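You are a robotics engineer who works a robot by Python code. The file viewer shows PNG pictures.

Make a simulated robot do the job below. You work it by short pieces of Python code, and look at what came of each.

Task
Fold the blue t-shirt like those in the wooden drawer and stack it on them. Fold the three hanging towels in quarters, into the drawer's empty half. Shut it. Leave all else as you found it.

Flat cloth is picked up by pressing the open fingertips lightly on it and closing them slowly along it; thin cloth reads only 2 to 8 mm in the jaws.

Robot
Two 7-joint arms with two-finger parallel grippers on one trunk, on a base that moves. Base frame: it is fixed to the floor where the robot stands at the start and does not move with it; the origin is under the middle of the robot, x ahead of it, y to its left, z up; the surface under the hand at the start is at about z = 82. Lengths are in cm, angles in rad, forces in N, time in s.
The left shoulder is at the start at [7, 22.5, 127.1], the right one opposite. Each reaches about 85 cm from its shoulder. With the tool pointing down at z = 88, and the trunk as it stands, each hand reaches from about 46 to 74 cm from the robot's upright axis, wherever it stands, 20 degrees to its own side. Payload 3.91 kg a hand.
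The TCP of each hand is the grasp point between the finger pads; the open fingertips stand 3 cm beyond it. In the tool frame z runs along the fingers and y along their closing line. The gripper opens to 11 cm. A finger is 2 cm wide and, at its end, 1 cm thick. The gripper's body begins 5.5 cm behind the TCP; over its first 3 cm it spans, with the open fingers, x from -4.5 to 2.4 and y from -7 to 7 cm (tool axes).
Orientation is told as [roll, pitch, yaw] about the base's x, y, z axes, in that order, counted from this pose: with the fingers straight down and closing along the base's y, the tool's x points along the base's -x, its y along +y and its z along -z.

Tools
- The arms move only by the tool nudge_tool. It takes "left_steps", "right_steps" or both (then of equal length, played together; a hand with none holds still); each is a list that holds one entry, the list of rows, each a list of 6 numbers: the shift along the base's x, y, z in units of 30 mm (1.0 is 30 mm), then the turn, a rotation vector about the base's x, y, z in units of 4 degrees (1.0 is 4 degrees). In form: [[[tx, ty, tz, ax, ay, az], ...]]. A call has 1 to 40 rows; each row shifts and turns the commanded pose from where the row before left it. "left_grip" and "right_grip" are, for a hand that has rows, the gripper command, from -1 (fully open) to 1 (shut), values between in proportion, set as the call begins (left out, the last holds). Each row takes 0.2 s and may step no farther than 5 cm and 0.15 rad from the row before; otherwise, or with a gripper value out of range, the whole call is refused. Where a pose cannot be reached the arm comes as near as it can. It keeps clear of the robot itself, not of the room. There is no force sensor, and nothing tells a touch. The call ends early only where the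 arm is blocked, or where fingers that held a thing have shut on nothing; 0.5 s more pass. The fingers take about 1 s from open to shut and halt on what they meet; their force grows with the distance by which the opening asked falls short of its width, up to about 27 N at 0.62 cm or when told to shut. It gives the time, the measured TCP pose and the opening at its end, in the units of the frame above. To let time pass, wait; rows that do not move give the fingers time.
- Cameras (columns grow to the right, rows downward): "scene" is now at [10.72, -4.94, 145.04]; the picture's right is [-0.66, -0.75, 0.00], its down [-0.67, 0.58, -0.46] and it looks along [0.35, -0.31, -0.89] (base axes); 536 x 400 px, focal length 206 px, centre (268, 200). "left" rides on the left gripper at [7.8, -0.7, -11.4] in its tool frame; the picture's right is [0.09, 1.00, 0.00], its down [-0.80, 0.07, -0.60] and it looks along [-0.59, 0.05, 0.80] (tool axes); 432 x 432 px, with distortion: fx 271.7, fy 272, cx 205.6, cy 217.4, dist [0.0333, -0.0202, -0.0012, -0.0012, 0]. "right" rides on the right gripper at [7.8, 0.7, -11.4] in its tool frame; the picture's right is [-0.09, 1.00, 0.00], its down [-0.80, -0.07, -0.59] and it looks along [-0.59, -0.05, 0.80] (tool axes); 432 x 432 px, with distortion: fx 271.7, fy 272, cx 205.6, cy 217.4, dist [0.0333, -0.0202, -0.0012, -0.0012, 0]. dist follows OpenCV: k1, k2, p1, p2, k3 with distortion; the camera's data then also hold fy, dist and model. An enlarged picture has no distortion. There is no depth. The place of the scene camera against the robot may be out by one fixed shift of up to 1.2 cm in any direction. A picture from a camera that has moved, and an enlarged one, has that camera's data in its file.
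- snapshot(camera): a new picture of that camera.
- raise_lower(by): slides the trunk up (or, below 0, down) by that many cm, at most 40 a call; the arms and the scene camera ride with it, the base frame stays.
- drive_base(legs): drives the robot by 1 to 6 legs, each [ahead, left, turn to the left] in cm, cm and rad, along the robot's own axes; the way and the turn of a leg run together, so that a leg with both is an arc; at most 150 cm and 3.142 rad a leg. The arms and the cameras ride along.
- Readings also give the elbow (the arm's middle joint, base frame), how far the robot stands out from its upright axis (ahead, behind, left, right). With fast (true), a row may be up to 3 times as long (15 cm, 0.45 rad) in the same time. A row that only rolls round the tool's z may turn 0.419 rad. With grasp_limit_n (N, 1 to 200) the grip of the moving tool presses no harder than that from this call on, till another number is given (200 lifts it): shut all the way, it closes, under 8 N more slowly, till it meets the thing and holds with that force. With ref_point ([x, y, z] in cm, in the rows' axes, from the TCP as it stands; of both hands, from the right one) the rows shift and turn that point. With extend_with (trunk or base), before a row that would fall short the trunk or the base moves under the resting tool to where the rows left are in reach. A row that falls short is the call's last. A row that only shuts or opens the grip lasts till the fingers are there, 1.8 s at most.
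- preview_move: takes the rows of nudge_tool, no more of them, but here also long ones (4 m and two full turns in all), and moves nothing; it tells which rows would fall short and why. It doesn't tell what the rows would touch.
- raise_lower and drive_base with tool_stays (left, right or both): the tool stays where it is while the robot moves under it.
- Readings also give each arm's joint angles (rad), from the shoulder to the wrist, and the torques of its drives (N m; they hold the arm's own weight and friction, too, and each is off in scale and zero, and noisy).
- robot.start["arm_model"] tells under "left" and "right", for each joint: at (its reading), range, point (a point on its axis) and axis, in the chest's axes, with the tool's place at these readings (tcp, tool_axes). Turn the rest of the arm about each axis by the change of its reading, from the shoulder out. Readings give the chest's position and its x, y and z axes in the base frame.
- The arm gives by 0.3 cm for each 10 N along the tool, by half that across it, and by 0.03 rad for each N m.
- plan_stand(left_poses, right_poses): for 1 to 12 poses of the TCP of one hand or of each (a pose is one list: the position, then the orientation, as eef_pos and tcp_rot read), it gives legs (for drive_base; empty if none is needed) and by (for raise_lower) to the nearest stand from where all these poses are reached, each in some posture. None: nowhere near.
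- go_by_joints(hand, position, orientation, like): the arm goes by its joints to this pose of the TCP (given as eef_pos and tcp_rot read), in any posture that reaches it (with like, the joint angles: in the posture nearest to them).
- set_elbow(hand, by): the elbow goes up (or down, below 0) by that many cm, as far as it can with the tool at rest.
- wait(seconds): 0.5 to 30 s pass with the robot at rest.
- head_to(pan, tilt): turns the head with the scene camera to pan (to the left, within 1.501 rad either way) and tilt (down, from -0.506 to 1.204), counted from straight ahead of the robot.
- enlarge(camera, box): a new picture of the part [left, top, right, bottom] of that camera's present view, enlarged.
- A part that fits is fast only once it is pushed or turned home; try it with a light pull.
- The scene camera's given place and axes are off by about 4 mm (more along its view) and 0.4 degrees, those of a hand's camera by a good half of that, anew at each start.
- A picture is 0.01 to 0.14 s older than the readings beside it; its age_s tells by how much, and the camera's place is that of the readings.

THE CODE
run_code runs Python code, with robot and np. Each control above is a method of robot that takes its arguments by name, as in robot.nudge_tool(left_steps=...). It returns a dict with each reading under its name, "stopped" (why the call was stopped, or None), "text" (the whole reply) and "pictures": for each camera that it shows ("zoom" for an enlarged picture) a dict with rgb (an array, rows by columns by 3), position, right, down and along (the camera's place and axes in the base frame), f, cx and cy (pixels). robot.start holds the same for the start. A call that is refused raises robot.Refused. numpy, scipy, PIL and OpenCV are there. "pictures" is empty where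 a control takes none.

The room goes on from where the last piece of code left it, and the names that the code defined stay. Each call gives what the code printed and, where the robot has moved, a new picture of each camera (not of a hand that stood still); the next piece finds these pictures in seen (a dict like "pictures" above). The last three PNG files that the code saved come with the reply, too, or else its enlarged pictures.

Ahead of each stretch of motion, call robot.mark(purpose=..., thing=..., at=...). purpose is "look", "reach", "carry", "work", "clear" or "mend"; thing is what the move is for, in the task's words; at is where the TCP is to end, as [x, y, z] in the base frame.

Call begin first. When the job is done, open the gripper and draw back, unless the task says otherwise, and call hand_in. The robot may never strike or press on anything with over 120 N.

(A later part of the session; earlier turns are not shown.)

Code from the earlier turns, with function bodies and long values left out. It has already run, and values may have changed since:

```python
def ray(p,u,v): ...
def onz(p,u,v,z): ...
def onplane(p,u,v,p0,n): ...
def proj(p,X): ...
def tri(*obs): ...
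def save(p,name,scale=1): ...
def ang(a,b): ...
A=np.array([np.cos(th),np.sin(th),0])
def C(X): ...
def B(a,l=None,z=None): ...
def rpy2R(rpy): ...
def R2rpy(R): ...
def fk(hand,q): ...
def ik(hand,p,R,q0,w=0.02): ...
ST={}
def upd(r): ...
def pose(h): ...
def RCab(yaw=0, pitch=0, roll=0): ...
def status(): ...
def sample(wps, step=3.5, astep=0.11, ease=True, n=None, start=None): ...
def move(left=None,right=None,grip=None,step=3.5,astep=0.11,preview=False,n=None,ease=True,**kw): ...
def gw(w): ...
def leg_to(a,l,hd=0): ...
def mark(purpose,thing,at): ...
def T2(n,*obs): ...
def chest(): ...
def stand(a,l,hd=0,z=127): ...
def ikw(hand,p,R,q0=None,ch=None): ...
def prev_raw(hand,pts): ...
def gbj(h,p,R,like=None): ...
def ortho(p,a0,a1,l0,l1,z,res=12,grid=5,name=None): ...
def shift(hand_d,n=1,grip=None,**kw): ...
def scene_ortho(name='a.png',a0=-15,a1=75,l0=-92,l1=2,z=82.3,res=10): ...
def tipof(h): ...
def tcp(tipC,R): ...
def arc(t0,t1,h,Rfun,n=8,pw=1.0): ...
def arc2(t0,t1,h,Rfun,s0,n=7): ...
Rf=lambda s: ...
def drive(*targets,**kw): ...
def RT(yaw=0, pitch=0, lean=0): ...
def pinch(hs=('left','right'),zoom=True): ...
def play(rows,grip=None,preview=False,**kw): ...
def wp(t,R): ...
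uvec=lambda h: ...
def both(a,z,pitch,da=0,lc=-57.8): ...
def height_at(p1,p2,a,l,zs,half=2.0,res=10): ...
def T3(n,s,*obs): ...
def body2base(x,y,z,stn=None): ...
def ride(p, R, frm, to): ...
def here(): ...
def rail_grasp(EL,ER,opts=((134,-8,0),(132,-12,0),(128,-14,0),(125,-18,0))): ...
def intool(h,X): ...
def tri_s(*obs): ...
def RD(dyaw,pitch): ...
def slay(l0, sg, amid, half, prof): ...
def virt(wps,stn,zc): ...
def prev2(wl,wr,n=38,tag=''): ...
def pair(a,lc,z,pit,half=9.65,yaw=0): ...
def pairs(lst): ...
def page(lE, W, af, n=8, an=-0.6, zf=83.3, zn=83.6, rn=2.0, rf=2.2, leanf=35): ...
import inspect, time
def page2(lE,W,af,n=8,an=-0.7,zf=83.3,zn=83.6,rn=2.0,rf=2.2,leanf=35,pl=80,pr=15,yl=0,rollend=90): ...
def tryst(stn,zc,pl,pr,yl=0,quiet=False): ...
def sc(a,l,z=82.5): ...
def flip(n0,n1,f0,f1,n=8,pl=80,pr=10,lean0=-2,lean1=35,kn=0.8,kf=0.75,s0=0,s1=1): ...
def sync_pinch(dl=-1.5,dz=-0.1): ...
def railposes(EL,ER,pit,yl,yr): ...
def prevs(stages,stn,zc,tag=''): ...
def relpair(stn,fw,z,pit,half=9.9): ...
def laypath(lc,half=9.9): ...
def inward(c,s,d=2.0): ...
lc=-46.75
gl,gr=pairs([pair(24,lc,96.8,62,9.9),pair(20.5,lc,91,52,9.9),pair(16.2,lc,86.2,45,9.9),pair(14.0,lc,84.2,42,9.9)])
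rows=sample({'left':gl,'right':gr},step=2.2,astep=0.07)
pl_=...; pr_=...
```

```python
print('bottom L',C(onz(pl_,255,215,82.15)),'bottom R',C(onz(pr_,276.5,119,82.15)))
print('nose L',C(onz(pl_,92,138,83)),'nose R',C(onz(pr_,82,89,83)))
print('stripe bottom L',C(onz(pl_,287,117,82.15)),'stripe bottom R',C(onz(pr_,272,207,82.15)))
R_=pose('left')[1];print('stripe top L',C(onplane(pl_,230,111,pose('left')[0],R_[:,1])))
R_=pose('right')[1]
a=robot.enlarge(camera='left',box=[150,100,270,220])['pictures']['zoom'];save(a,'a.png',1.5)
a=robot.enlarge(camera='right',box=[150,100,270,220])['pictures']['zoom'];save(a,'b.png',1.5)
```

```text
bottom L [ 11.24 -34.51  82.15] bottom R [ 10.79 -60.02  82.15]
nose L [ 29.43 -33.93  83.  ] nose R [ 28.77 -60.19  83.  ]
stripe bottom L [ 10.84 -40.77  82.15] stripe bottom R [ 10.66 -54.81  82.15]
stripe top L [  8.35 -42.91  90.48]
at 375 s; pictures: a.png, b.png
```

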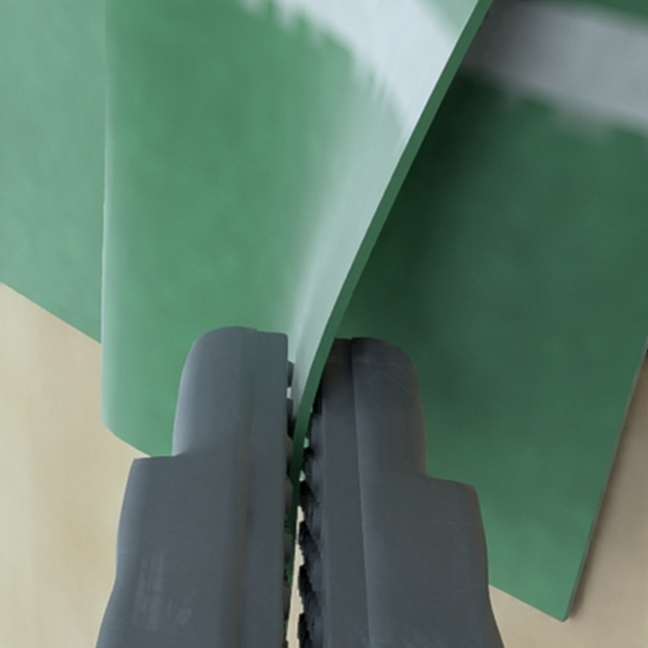

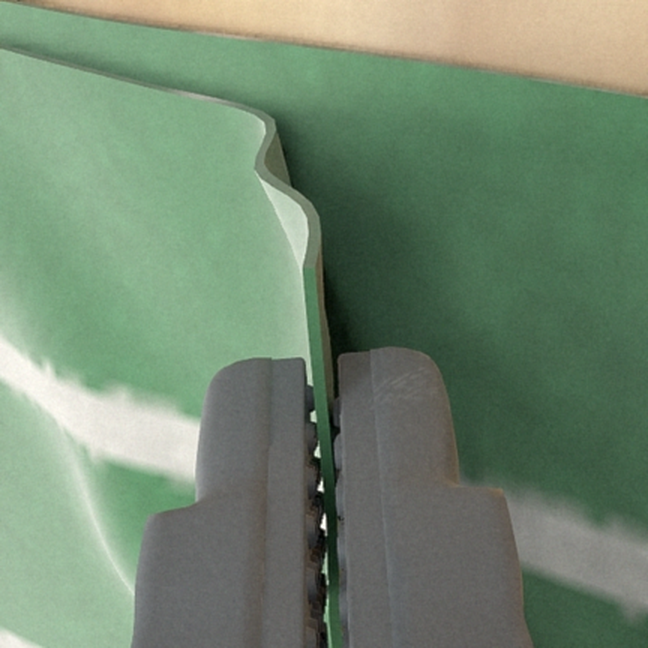

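```python
def press_slide(cL,cR,half=10.55,aend=-0.8):
    lc=(cL[1]+cR[1])/2;R42=RCab(0,42,-90);R55=RCab(0,55,-90);R45=RCab(0,45,-90)
    aL,aR=cL[0]+2.0,cR[0]+2.0
    g1l=[wp((aL,lc+half,82.65),R42)];g1r=[wp((aR,lc-half,82.65),R42)]
    r1=sample({'left':g1l,'right':g1r},step=0.8)
    st={'left':g1l[0],'right':g1r[0]}
    gl=[wp((2.5,lc+half,82.75),R45),wp((aend,lc+half,83.3),R55)];gr=[wp((2.5,lc-half,82.75),R45),wp((aend,lc-half,83.3),R55)]
    r2=sample({'left':gl,'right':gr},step=1.5,astep=0.07,start=st)
    return {h:np.vstack([r1[h],r2[h]]) for h in r1},gl[-1][0]
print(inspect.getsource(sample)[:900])
```

```text
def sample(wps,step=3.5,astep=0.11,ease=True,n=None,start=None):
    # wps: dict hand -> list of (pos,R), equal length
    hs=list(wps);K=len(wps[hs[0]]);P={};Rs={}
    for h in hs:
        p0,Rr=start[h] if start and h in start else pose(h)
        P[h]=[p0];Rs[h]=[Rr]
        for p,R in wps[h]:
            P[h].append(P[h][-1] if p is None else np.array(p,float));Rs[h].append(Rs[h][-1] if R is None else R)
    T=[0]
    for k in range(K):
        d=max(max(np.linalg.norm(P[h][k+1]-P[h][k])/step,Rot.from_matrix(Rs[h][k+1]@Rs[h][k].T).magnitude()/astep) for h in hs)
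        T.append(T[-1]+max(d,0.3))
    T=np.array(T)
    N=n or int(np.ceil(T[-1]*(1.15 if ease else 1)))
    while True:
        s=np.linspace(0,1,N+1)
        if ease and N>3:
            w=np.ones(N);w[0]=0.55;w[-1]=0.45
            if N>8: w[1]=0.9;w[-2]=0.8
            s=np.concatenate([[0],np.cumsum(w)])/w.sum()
at 375 s; pictures: none, as the robot has not moved
```

```python
rows,pe=press_slide((11.2,-34.5),(10.8,-60.0))
print(len(rows['left']))
if 'every row' in play(rows,preview=True)['text']:
    mark('work','green towel',pe)
    play(rows)
    print(tipof('left'),tipof('right'),ST['left_width'],ST['right_width'])
    zz=scene_ortho('a.png',-10,25,-68,-25,82.5,res=16)
    pl_=robot.snapshot(camera='left')['pictures']['left'];save(pl_,'b.png',2)
    pr_=robot.snapshot(camera='right')['pictures']['right'];save(pr_,'c.png',2)
```

```text
16
every row is in reach
[ -0.82 -36.82  83.24] [ -0.74 -57.87  83.33] 0.2 0.2
at 379 s; pictures: scene, right, left, a.png, b.png, c.png
```

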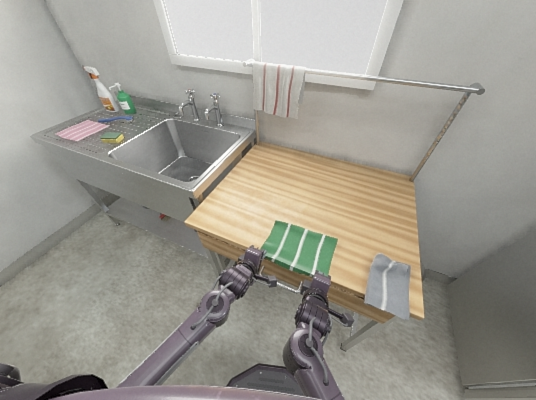

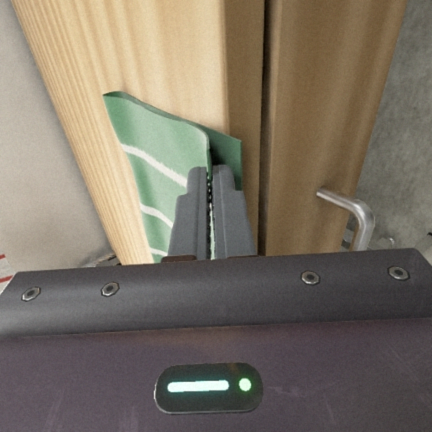

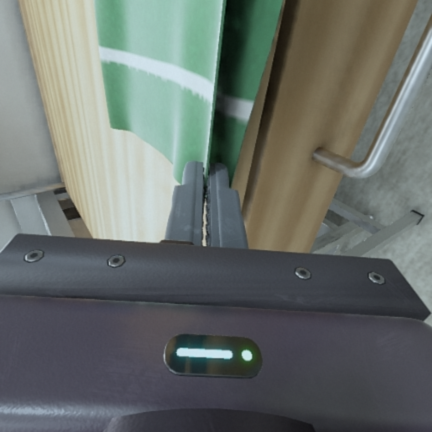

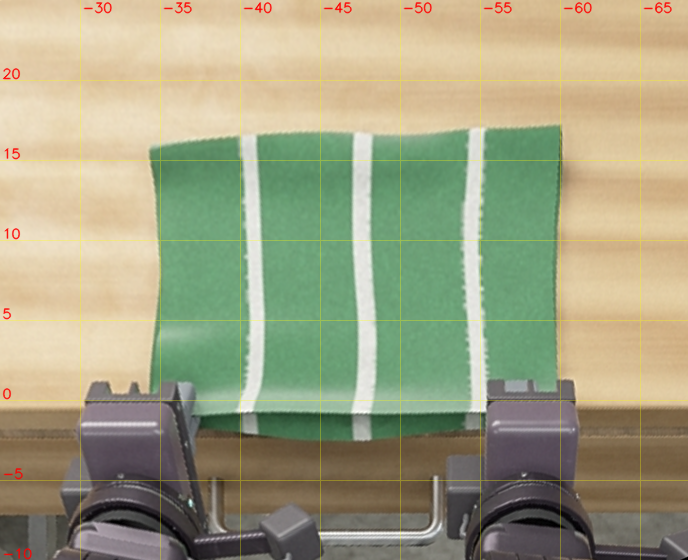

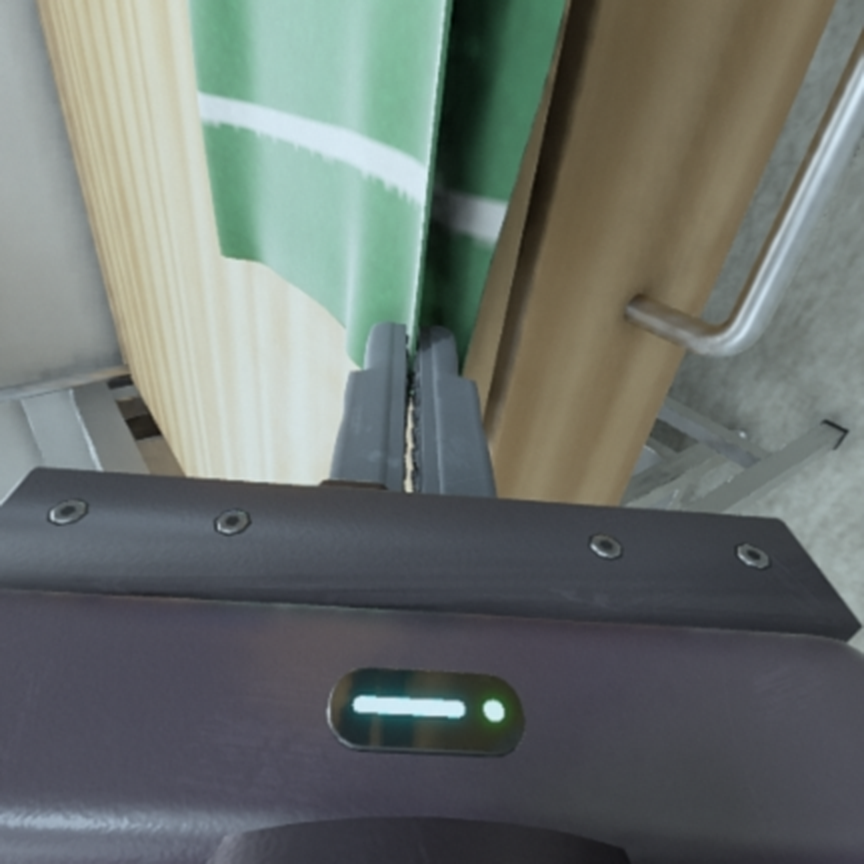

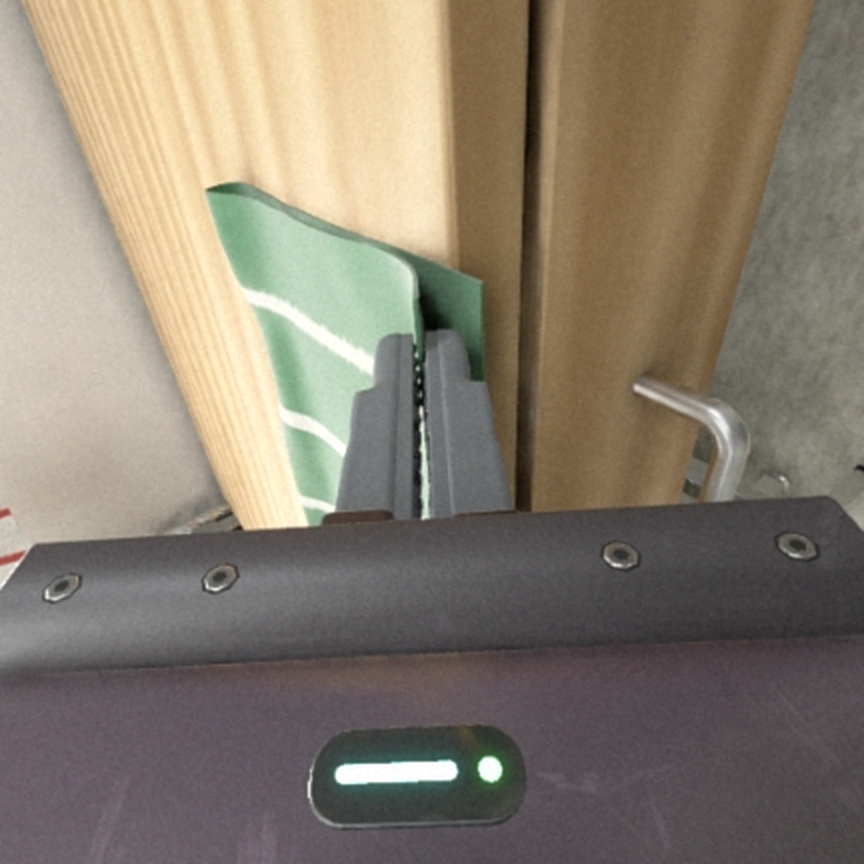

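```python
print('bottom R',C(onz(pr_,241,140,81.9)),'stripe L',tri_s((pl_,500,220,2),sc(-2.0,-40.6)))
mark('work','green towel',pose('left')[0]-1.0*A)
shift({'left':-1.0*A,'right':-1.0*A},2)
print(tipof('left'),tipof('right'))
pl_=robot.snapshot(camera='left')['pictures']['left'];save(pl_,'b.png',1.5)
pr_=robot.snapshot(camera='right')['pictures']['right'];save(pr_,'c.png',1.5)
zz=scene_ortho('a.png',-10,25,-68,-25,82.5,res=16)
```

```text
bottom R [ -2.18 -60.22  81.9 ] stripe L (array([ -1.22, -40.41,  80.96]), array([0.11, 0.11]))
[ -1.84 -36.78  83.35] [ -1.76 -57.83  83.43]
at 380 s; pictures: scene, right, left, b.png, c.png, a.png
```

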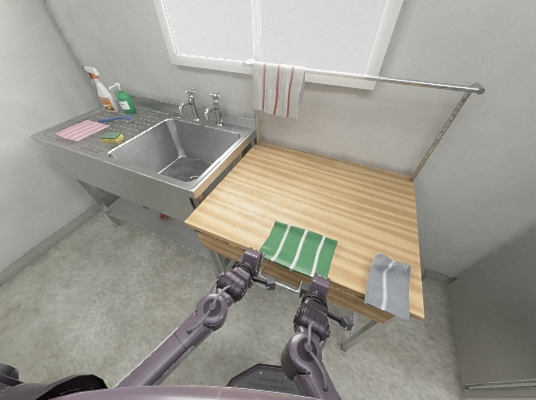

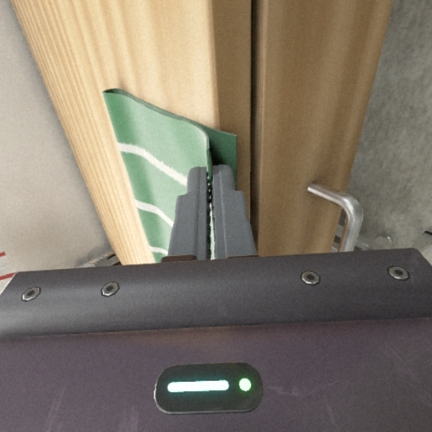

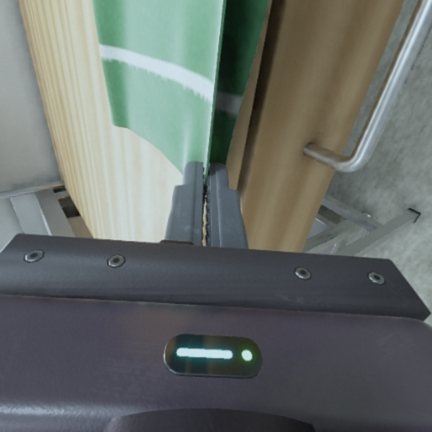

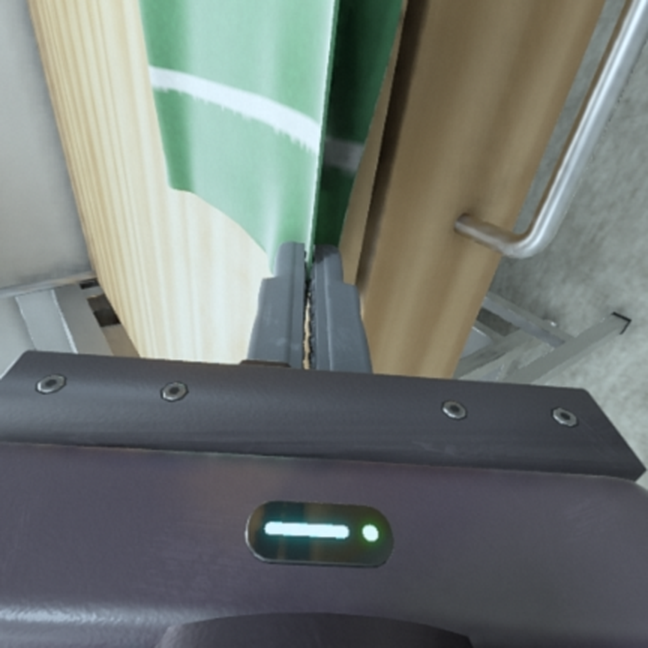

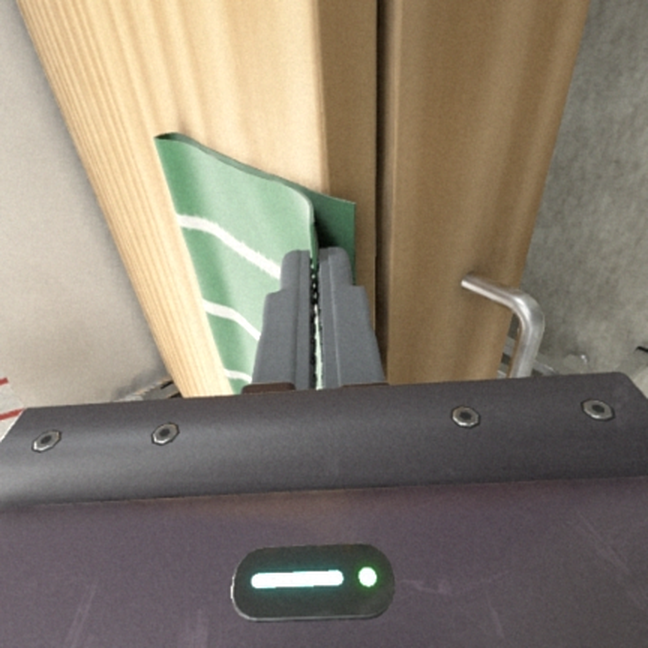

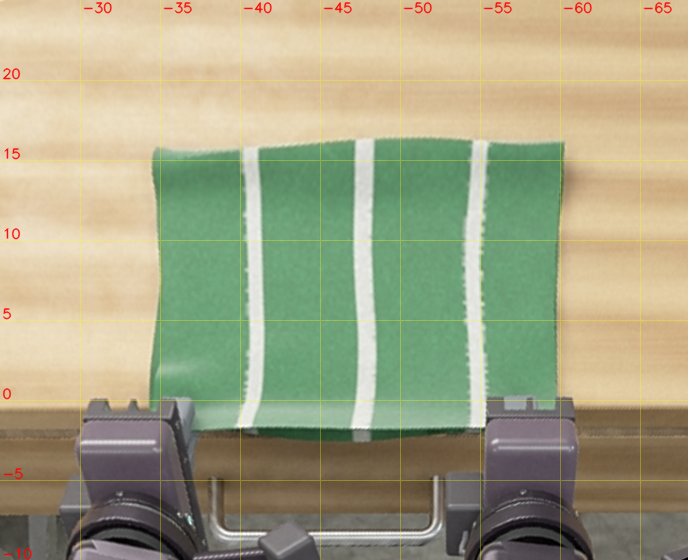

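```python
R45=RCab(0,45,-90);R55=RCab(0,55,-90)
lL,lR=-36.75,-57.8
gl=[wp((1.8,lL,83.4),R45),wp((1.9,lL,82.6),R45),wp((0.1,lL,82.6),R45),wp((-1.4,lL,83.1),R55)]
gr=[wp((1.2,lR,83.4),R45),wp((1.3,lR,82.6),R45),wp((0.1,lR,82.6),R45),wp((-1.4,lR,83.1),R55)]
rows=sample({'left':gl,'right':gr},step=0.8,astep=0.07)
if 'every row' in play(rows,preview=True)['text']:
    mark('mend','green towel',gl[-1][0])
    play(rows)
    print(tipof('left'),tipof('right'),ST['left_width'],ST['right_width'])
    zz=scene_ortho('a.png',-10,25,-68,-25,82.5,res=16)
    pl_=robot.snapshot(camera='left')['pictures']['left'];save(pl_,'b.png',2)
    pr_=robot.snapshot(camera='right')['pictures']['right'];save(pr_,'c.png',2)
```

```text
every row is in reach
[ -1.36 -36.77  82.99] [ -1.42 -57.82  82.97] 0.2 0.2
at 383 s; pictures: scene, right, left, a.png, b.png, c.png
```

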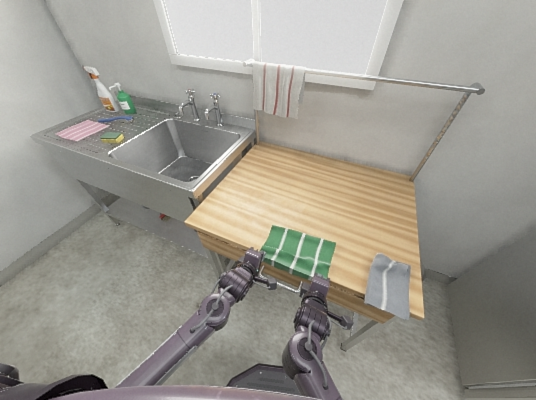

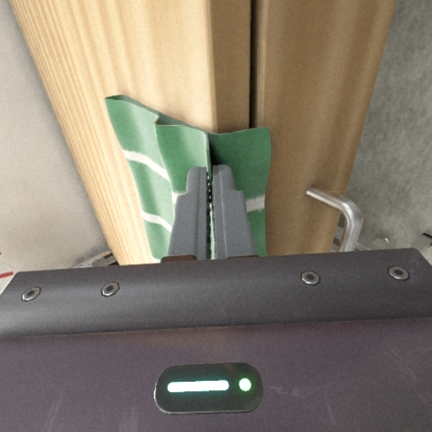

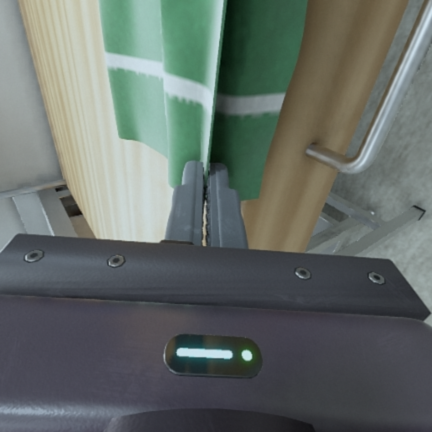

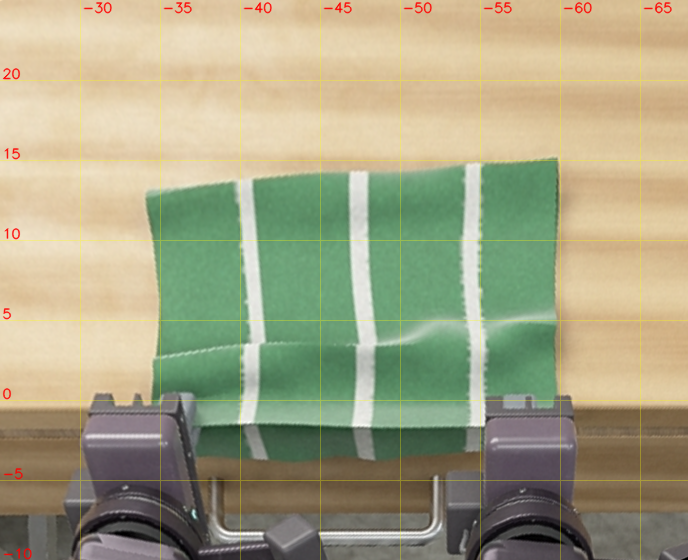

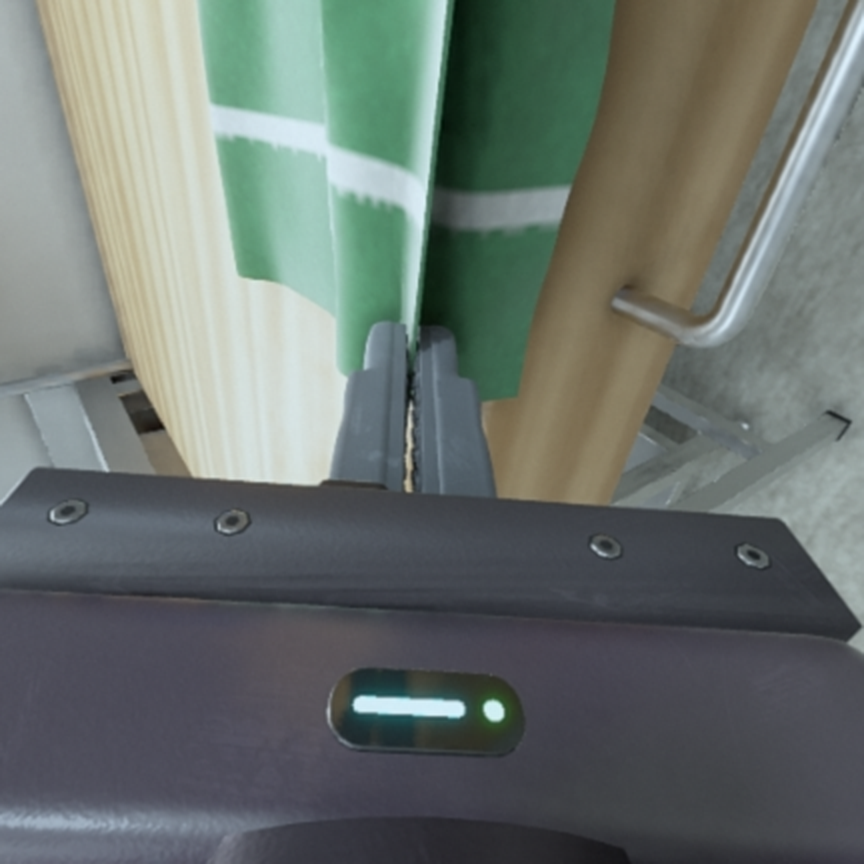

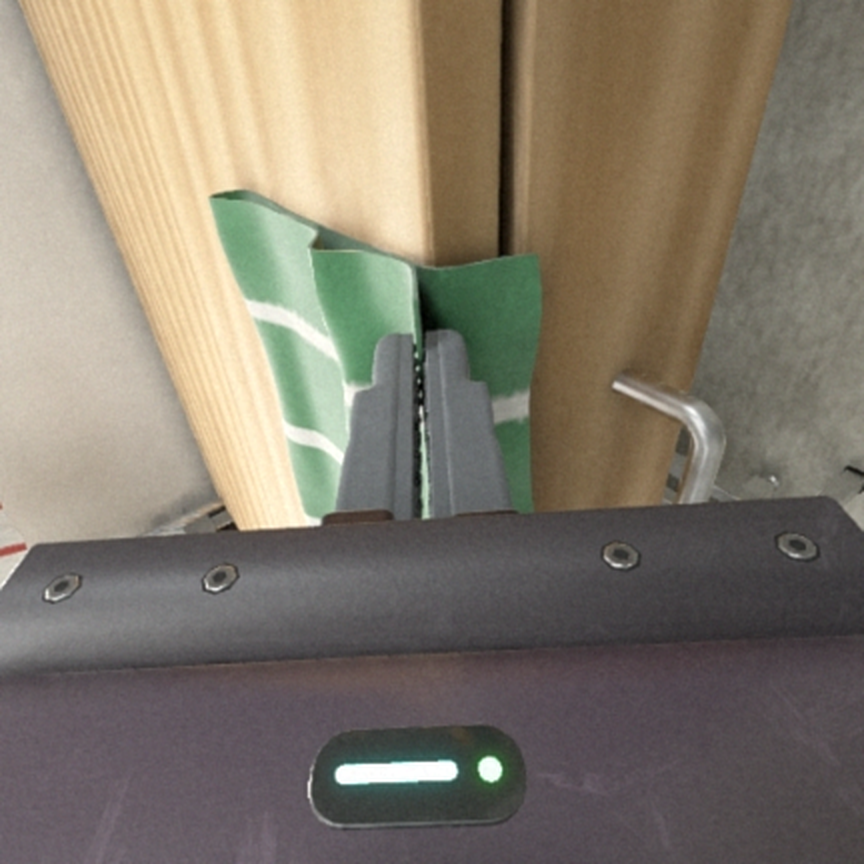

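```python
print('stripe bottom L',tri_s((pl_,566,205,2),sc(-3.7,-41.2)),'stripe bottom R',tri_s((pr_,528,405,2),sc(-3.2,-54.8)))
for a_ in(-1.0,-1.8,-2.6):
    print(a_,'corner L',C(onplane(pl_,259,198.5,B(a_,0,0),A)),'corner R',C(onplane(pr_,270,127.5,B(a_,0,0),A)))
print('nose L',tri_s((pl_,238,277,2),sc(13.1,-34.1)),'nose R',tri_s((pr_,211,196,2),sc(15.1,-59.8)))
print('ridge L stripe',tri_s((pl_,328,160,2),sc(3.5,-40.7)),'ridge R',tri_s((pr_,312,250,2),sc(5,-59.8)))
print('top edge stripe',tri_s((pl_,424,200,2),sc(-1.5,-40.3)))
```

```text
stripe bottom L (array([ -1.52, -40.45,  77.82]), array([0.1, 0.1])) stripe bottom R (array([ -1.82, -54.74,  78.88]), array([0.31, 0.31]))
-1.0 corner L [ -1.   -33.26  77.27] corner R [ -1.   -59.38  77.49]
-1.8 corner L [ -1.8  -34.03  78.25] corner R [ -1.8  -59.78  78.34]
-2.6 corner L [ -2.6  -34.79  79.23] corner R [ -2.6  -60.19  79.19]
nose L (array([ 12.48, -34.21,  83.31]), array([0.13, 0.13])) nose R (array([ 14.71, -59.84,  83.1 ]), array([0.1, 0.1]))
ridge L stripe (array([  3.01, -40.97,  83.4 ]), array([0.1, 0.1])) ridge R (array([  4.7 , -59.7 ,  82.95]), array([0.07, 0.07]))
top edge stripe (array([ -1.86, -40.82,  83.39]), array([0.35, 0.35]))
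at 383 s; pictures: none, as the robot has not moved
```

```python
lc=-47.2
gl,gr=pairs([pair(0.5,lc,88,55,10.5),pair(7,lc,96,60,10.5),pair(15.5,lc,101,66,10.5)])
rows=sample({'left':gl,'right':gr},step=2.6,astep=0.07)
if 'every row' in play(rows,preview=True)['text']:
    mark('mend','green towel',gl[-1][0])
    play(rows)
    print(tipof('left'),tipof('right'),ST['left_width'],ST['right_width'])
    zz=scene_ortho('a.png',-10,25,-68,-25,82.3,res=16)
    pl_=robot.snapshot(camera='left')['pictures']['left']
    pr_=robot.snapshot(camera='right')['pictures']['right']
```

```text
every row is in reach
[ 15.52 -36.75 101.02] [ 15.53 -57.64 100.98] 0.2 0.2
at 387 s; pictures: scene, right, left, a.png
```

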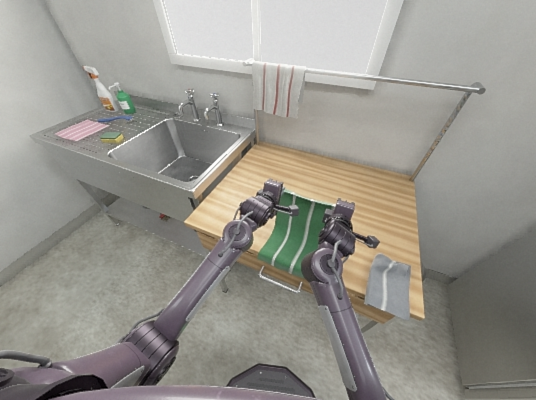

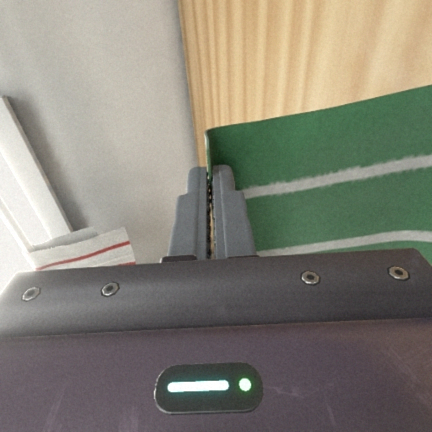

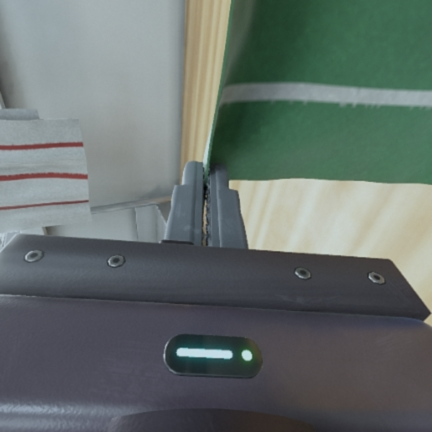

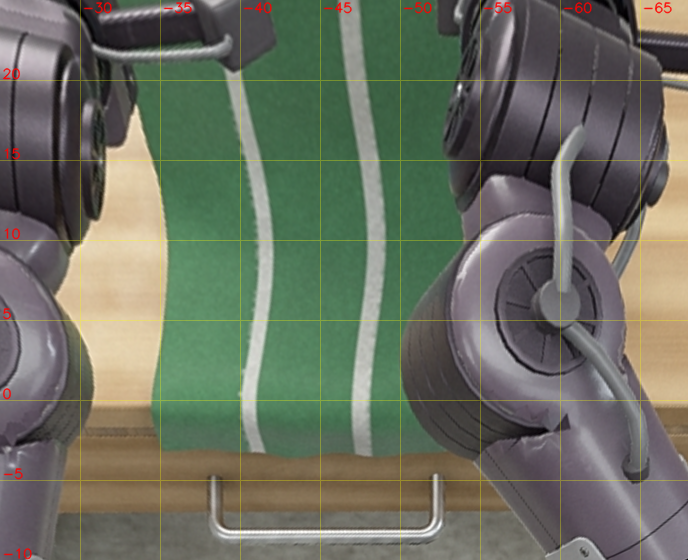

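```python
mark('mend','green towel',pose('left')[0]+1.8*A)
shift({'left':1.8*A,'right':1.8*A},3)
zz=scene_ortho('a.png',-10,25,-68,-25,82.3,res=16)
z2=robot.enlarge(camera='scene',box=[250,235,320,287])['pictures']['zoom'];save(z2,'b.png',2)
```

```text
at 388 s; pictures: scene, right, left, a.png, b.png
```

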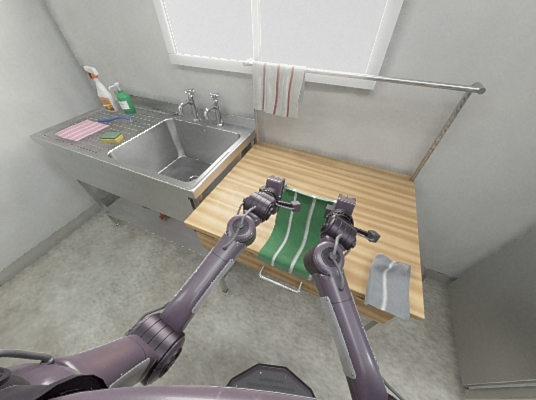

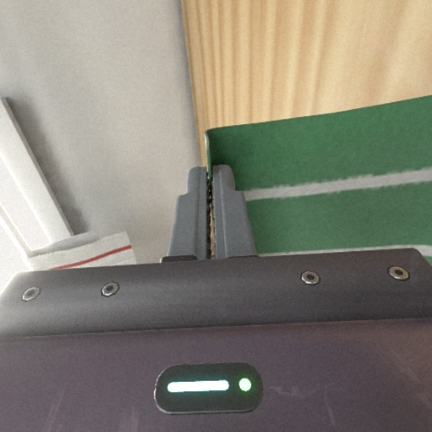

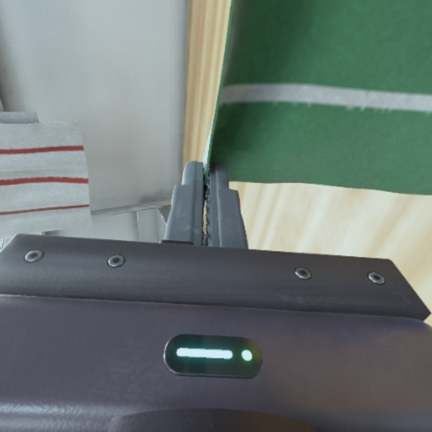

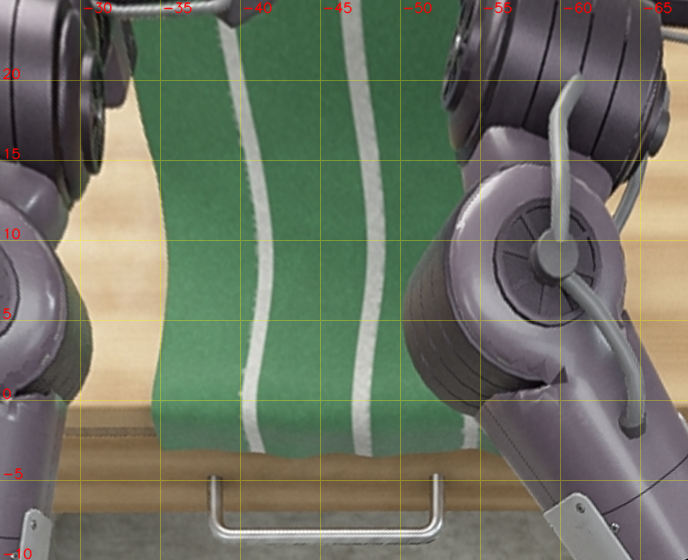

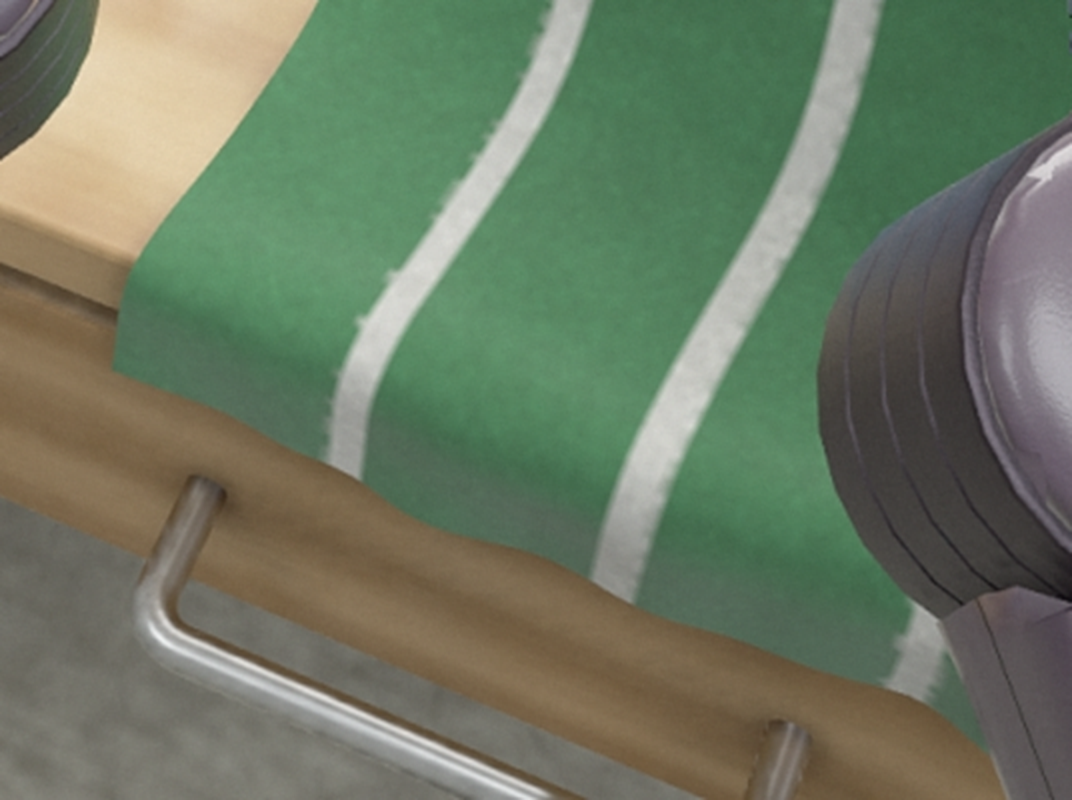

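```python
gl,gr=pairs([pair(24,lc,101,66,10.5)])
rows=sample({'left':gl,'right':gr},step=1.0,astep=0.07)
if 'every row' in play(rows,preview=True)['text']:
    mark('mend','green towel',gl[-1][0])
    play(rows)
    print(tipof('left'),tipof('right'),ST['left_width'],ST['right_width'])
    zz=scene_ortho('a.png',-10,30,-68,-25,82.3,res=16)
```

```text
every row is in reach
[ 24.04 -36.7  101.01] [ 24.04 -57.74 101.03] 0.2 0.2
at 391 s; pictures: scene, right, left, a.png
```

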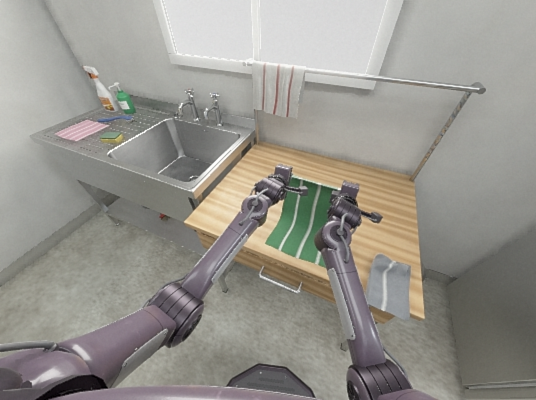

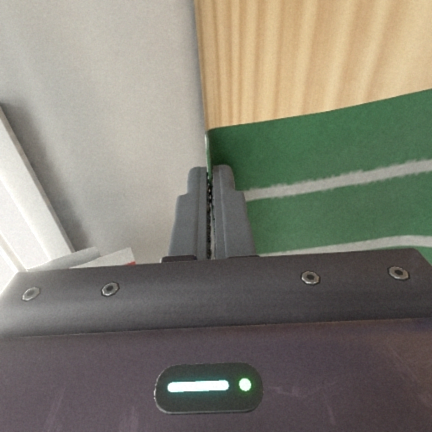

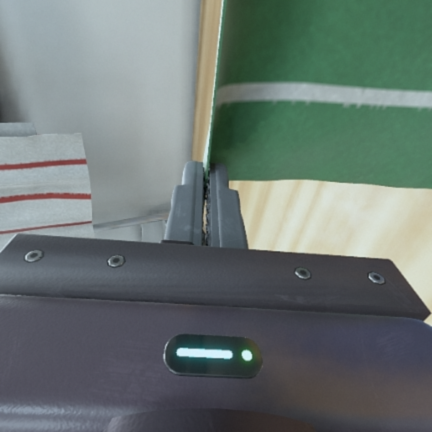

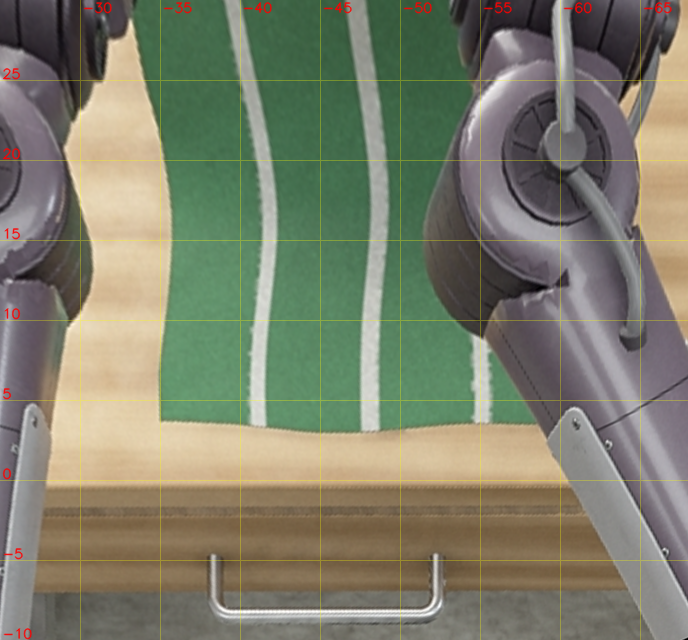

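```python
lc=-47.75
gl,gr=pairs([pair(21.5,lc,97.3,62,10.5),pair(14.3,lc,91,52,10.5),pair(9,lc,86.2,45,10.5),pair(6.8,lc,84.0,42,10.5)])
rows=sample({'left':gl,'right':gr},step=2.4,astep=0.07)
if 'every row' in play(rows,preview=True)['text']:
    mark('work','green towel',gl[-1][0])
    play(rows)
    print(tipof('left'),tipof('right'),ST['left_width'],ST['right_width'])
    zz=scene_ortho('a.png',-8,30,-68,-25,82.3,res=16)
    pl_=robot.snapshot(camera='left')['pictures']['left'];save(pl_,'b.png',2)
    pr_=robot.snapshot(camera='right')['pictures']['right'];save(pr_,'c.png',2)
```

```text
every row is in reach
[  6.73 -37.22  83.97] [  6.81 -58.24  84.02] 0.2 0.2
at 393 s; pictures: scene, right, left, a.png, b.png, c.png
```

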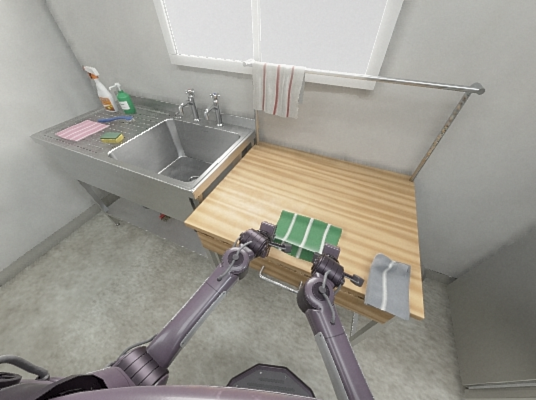

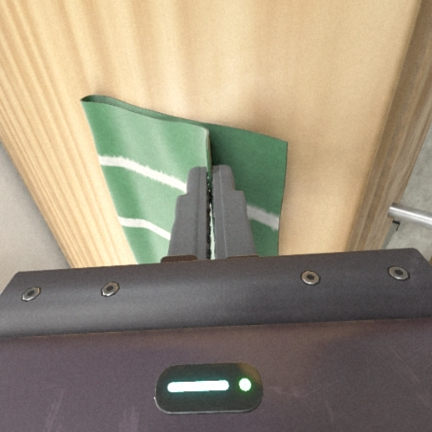

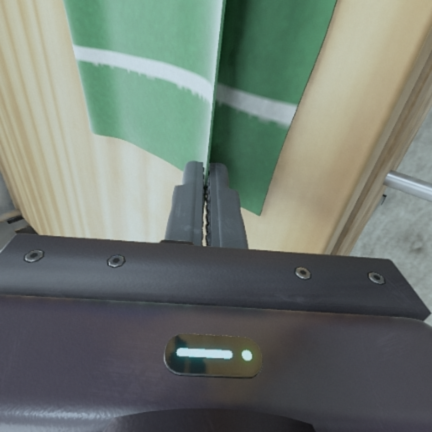

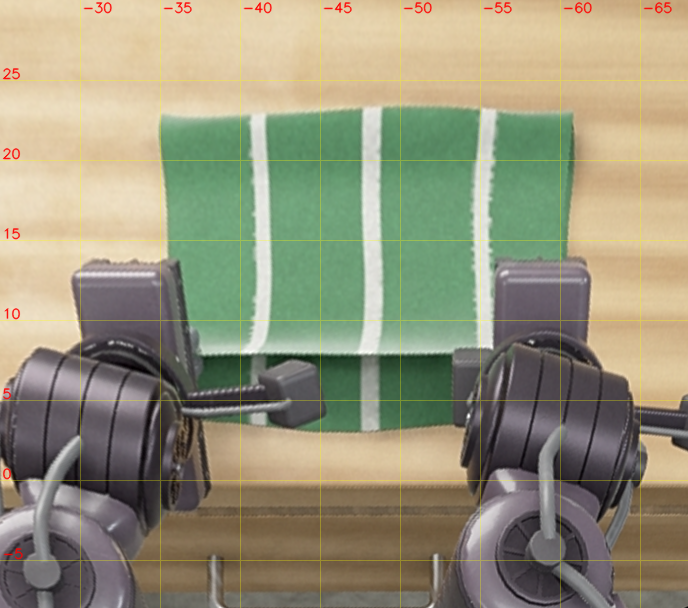

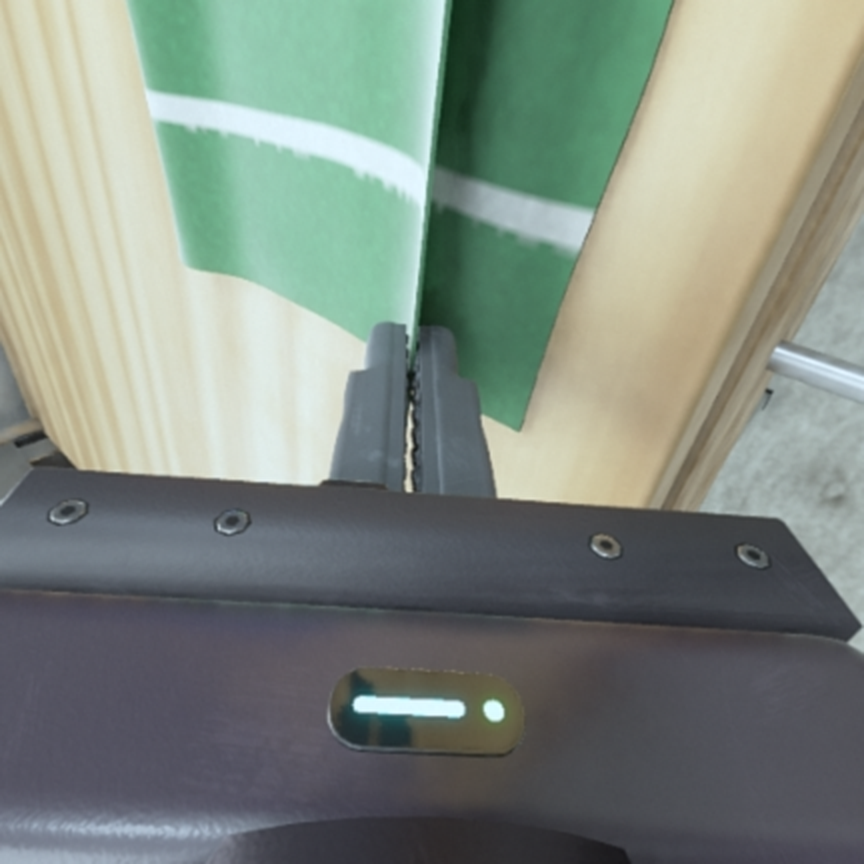

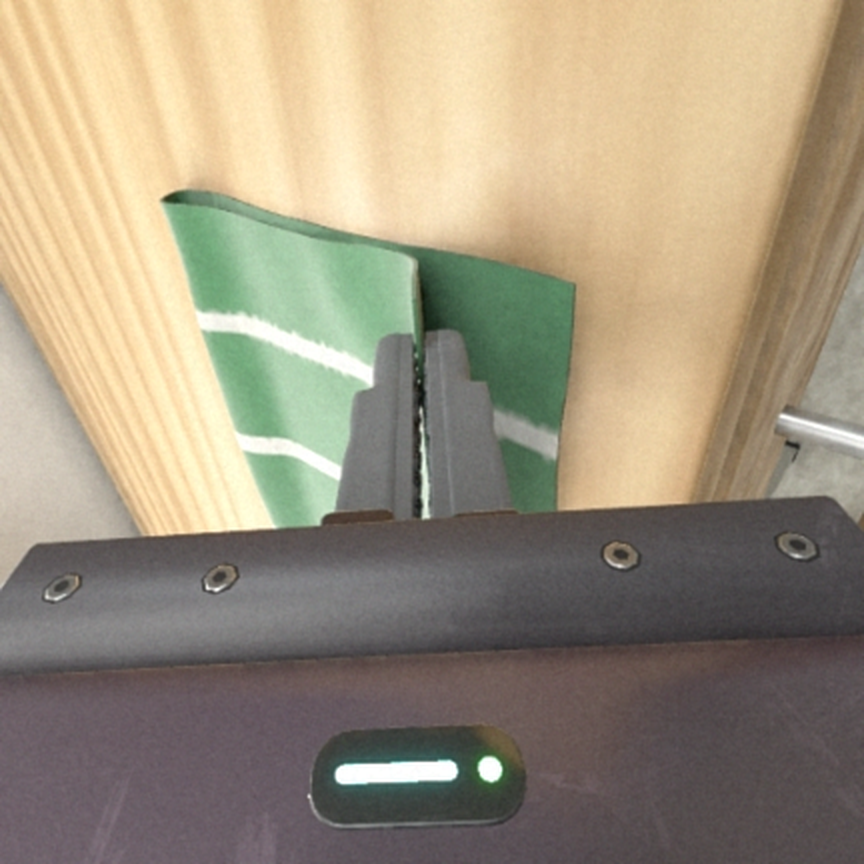

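```python
cL=C(onz(pl_,261,215.5,82.15));cR=C(onz(pr_,288,141.5,82.15));print(cL,cR)
def press_slide(cL,cR,half=10.5,inn=2.9,aend=0.1):
    lc=(cL[1]+cR[1])/2;R42=RCab(0,42,-90)
    g1l=[wp((cL[0]+inn,lc+half,82.62),R42)];g1r=[wp((cR[0]+inn,lc-half,82.62),R42)]
    r1=sample({'left':g1l,'right':g1r},step=0.7)
    gl=[wp((aend,lc+half,82.62),R42)];gr=[wp((aend,lc-half,82.62),R42)]
    r2=sample({'left':gl,'right':gr},step=1.2,start={'left':g1l[0],'right':g1r[0]})
    return {h:np.vstack([r1[h],r2[h]]) for h in r1},gl[-1][0]
rows,pe=press_slide(cL,cR)
if 'every row' in play(rows,preview=True)['text']:
    mark('work','green towel',pe)
    play(rows)
    print(tipof('left'),tipof('right'),ST['left_width'],ST['right_width'])
    zz=scene_ortho('a.png',-10,25,-68,-25,82.5,res=16)
    pl_=robot.snapshot(camera='left')['pictures']['left'];save(pl_,'b.png',2)
    pr_=robot.snapshot(camera='right')['pictures']['right'];save(pr_,'c.png',2)
```

```text
[  3.49 -35.29  82.15] [  2.82 -60.67  82.15]
every row is in reach
[  0.23 -37.46  82.94] [  0.25 -58.48  82.92] 0.2 0.2
at 396 s; pictures: scene, right, left, a.png, b.png, c.png
```

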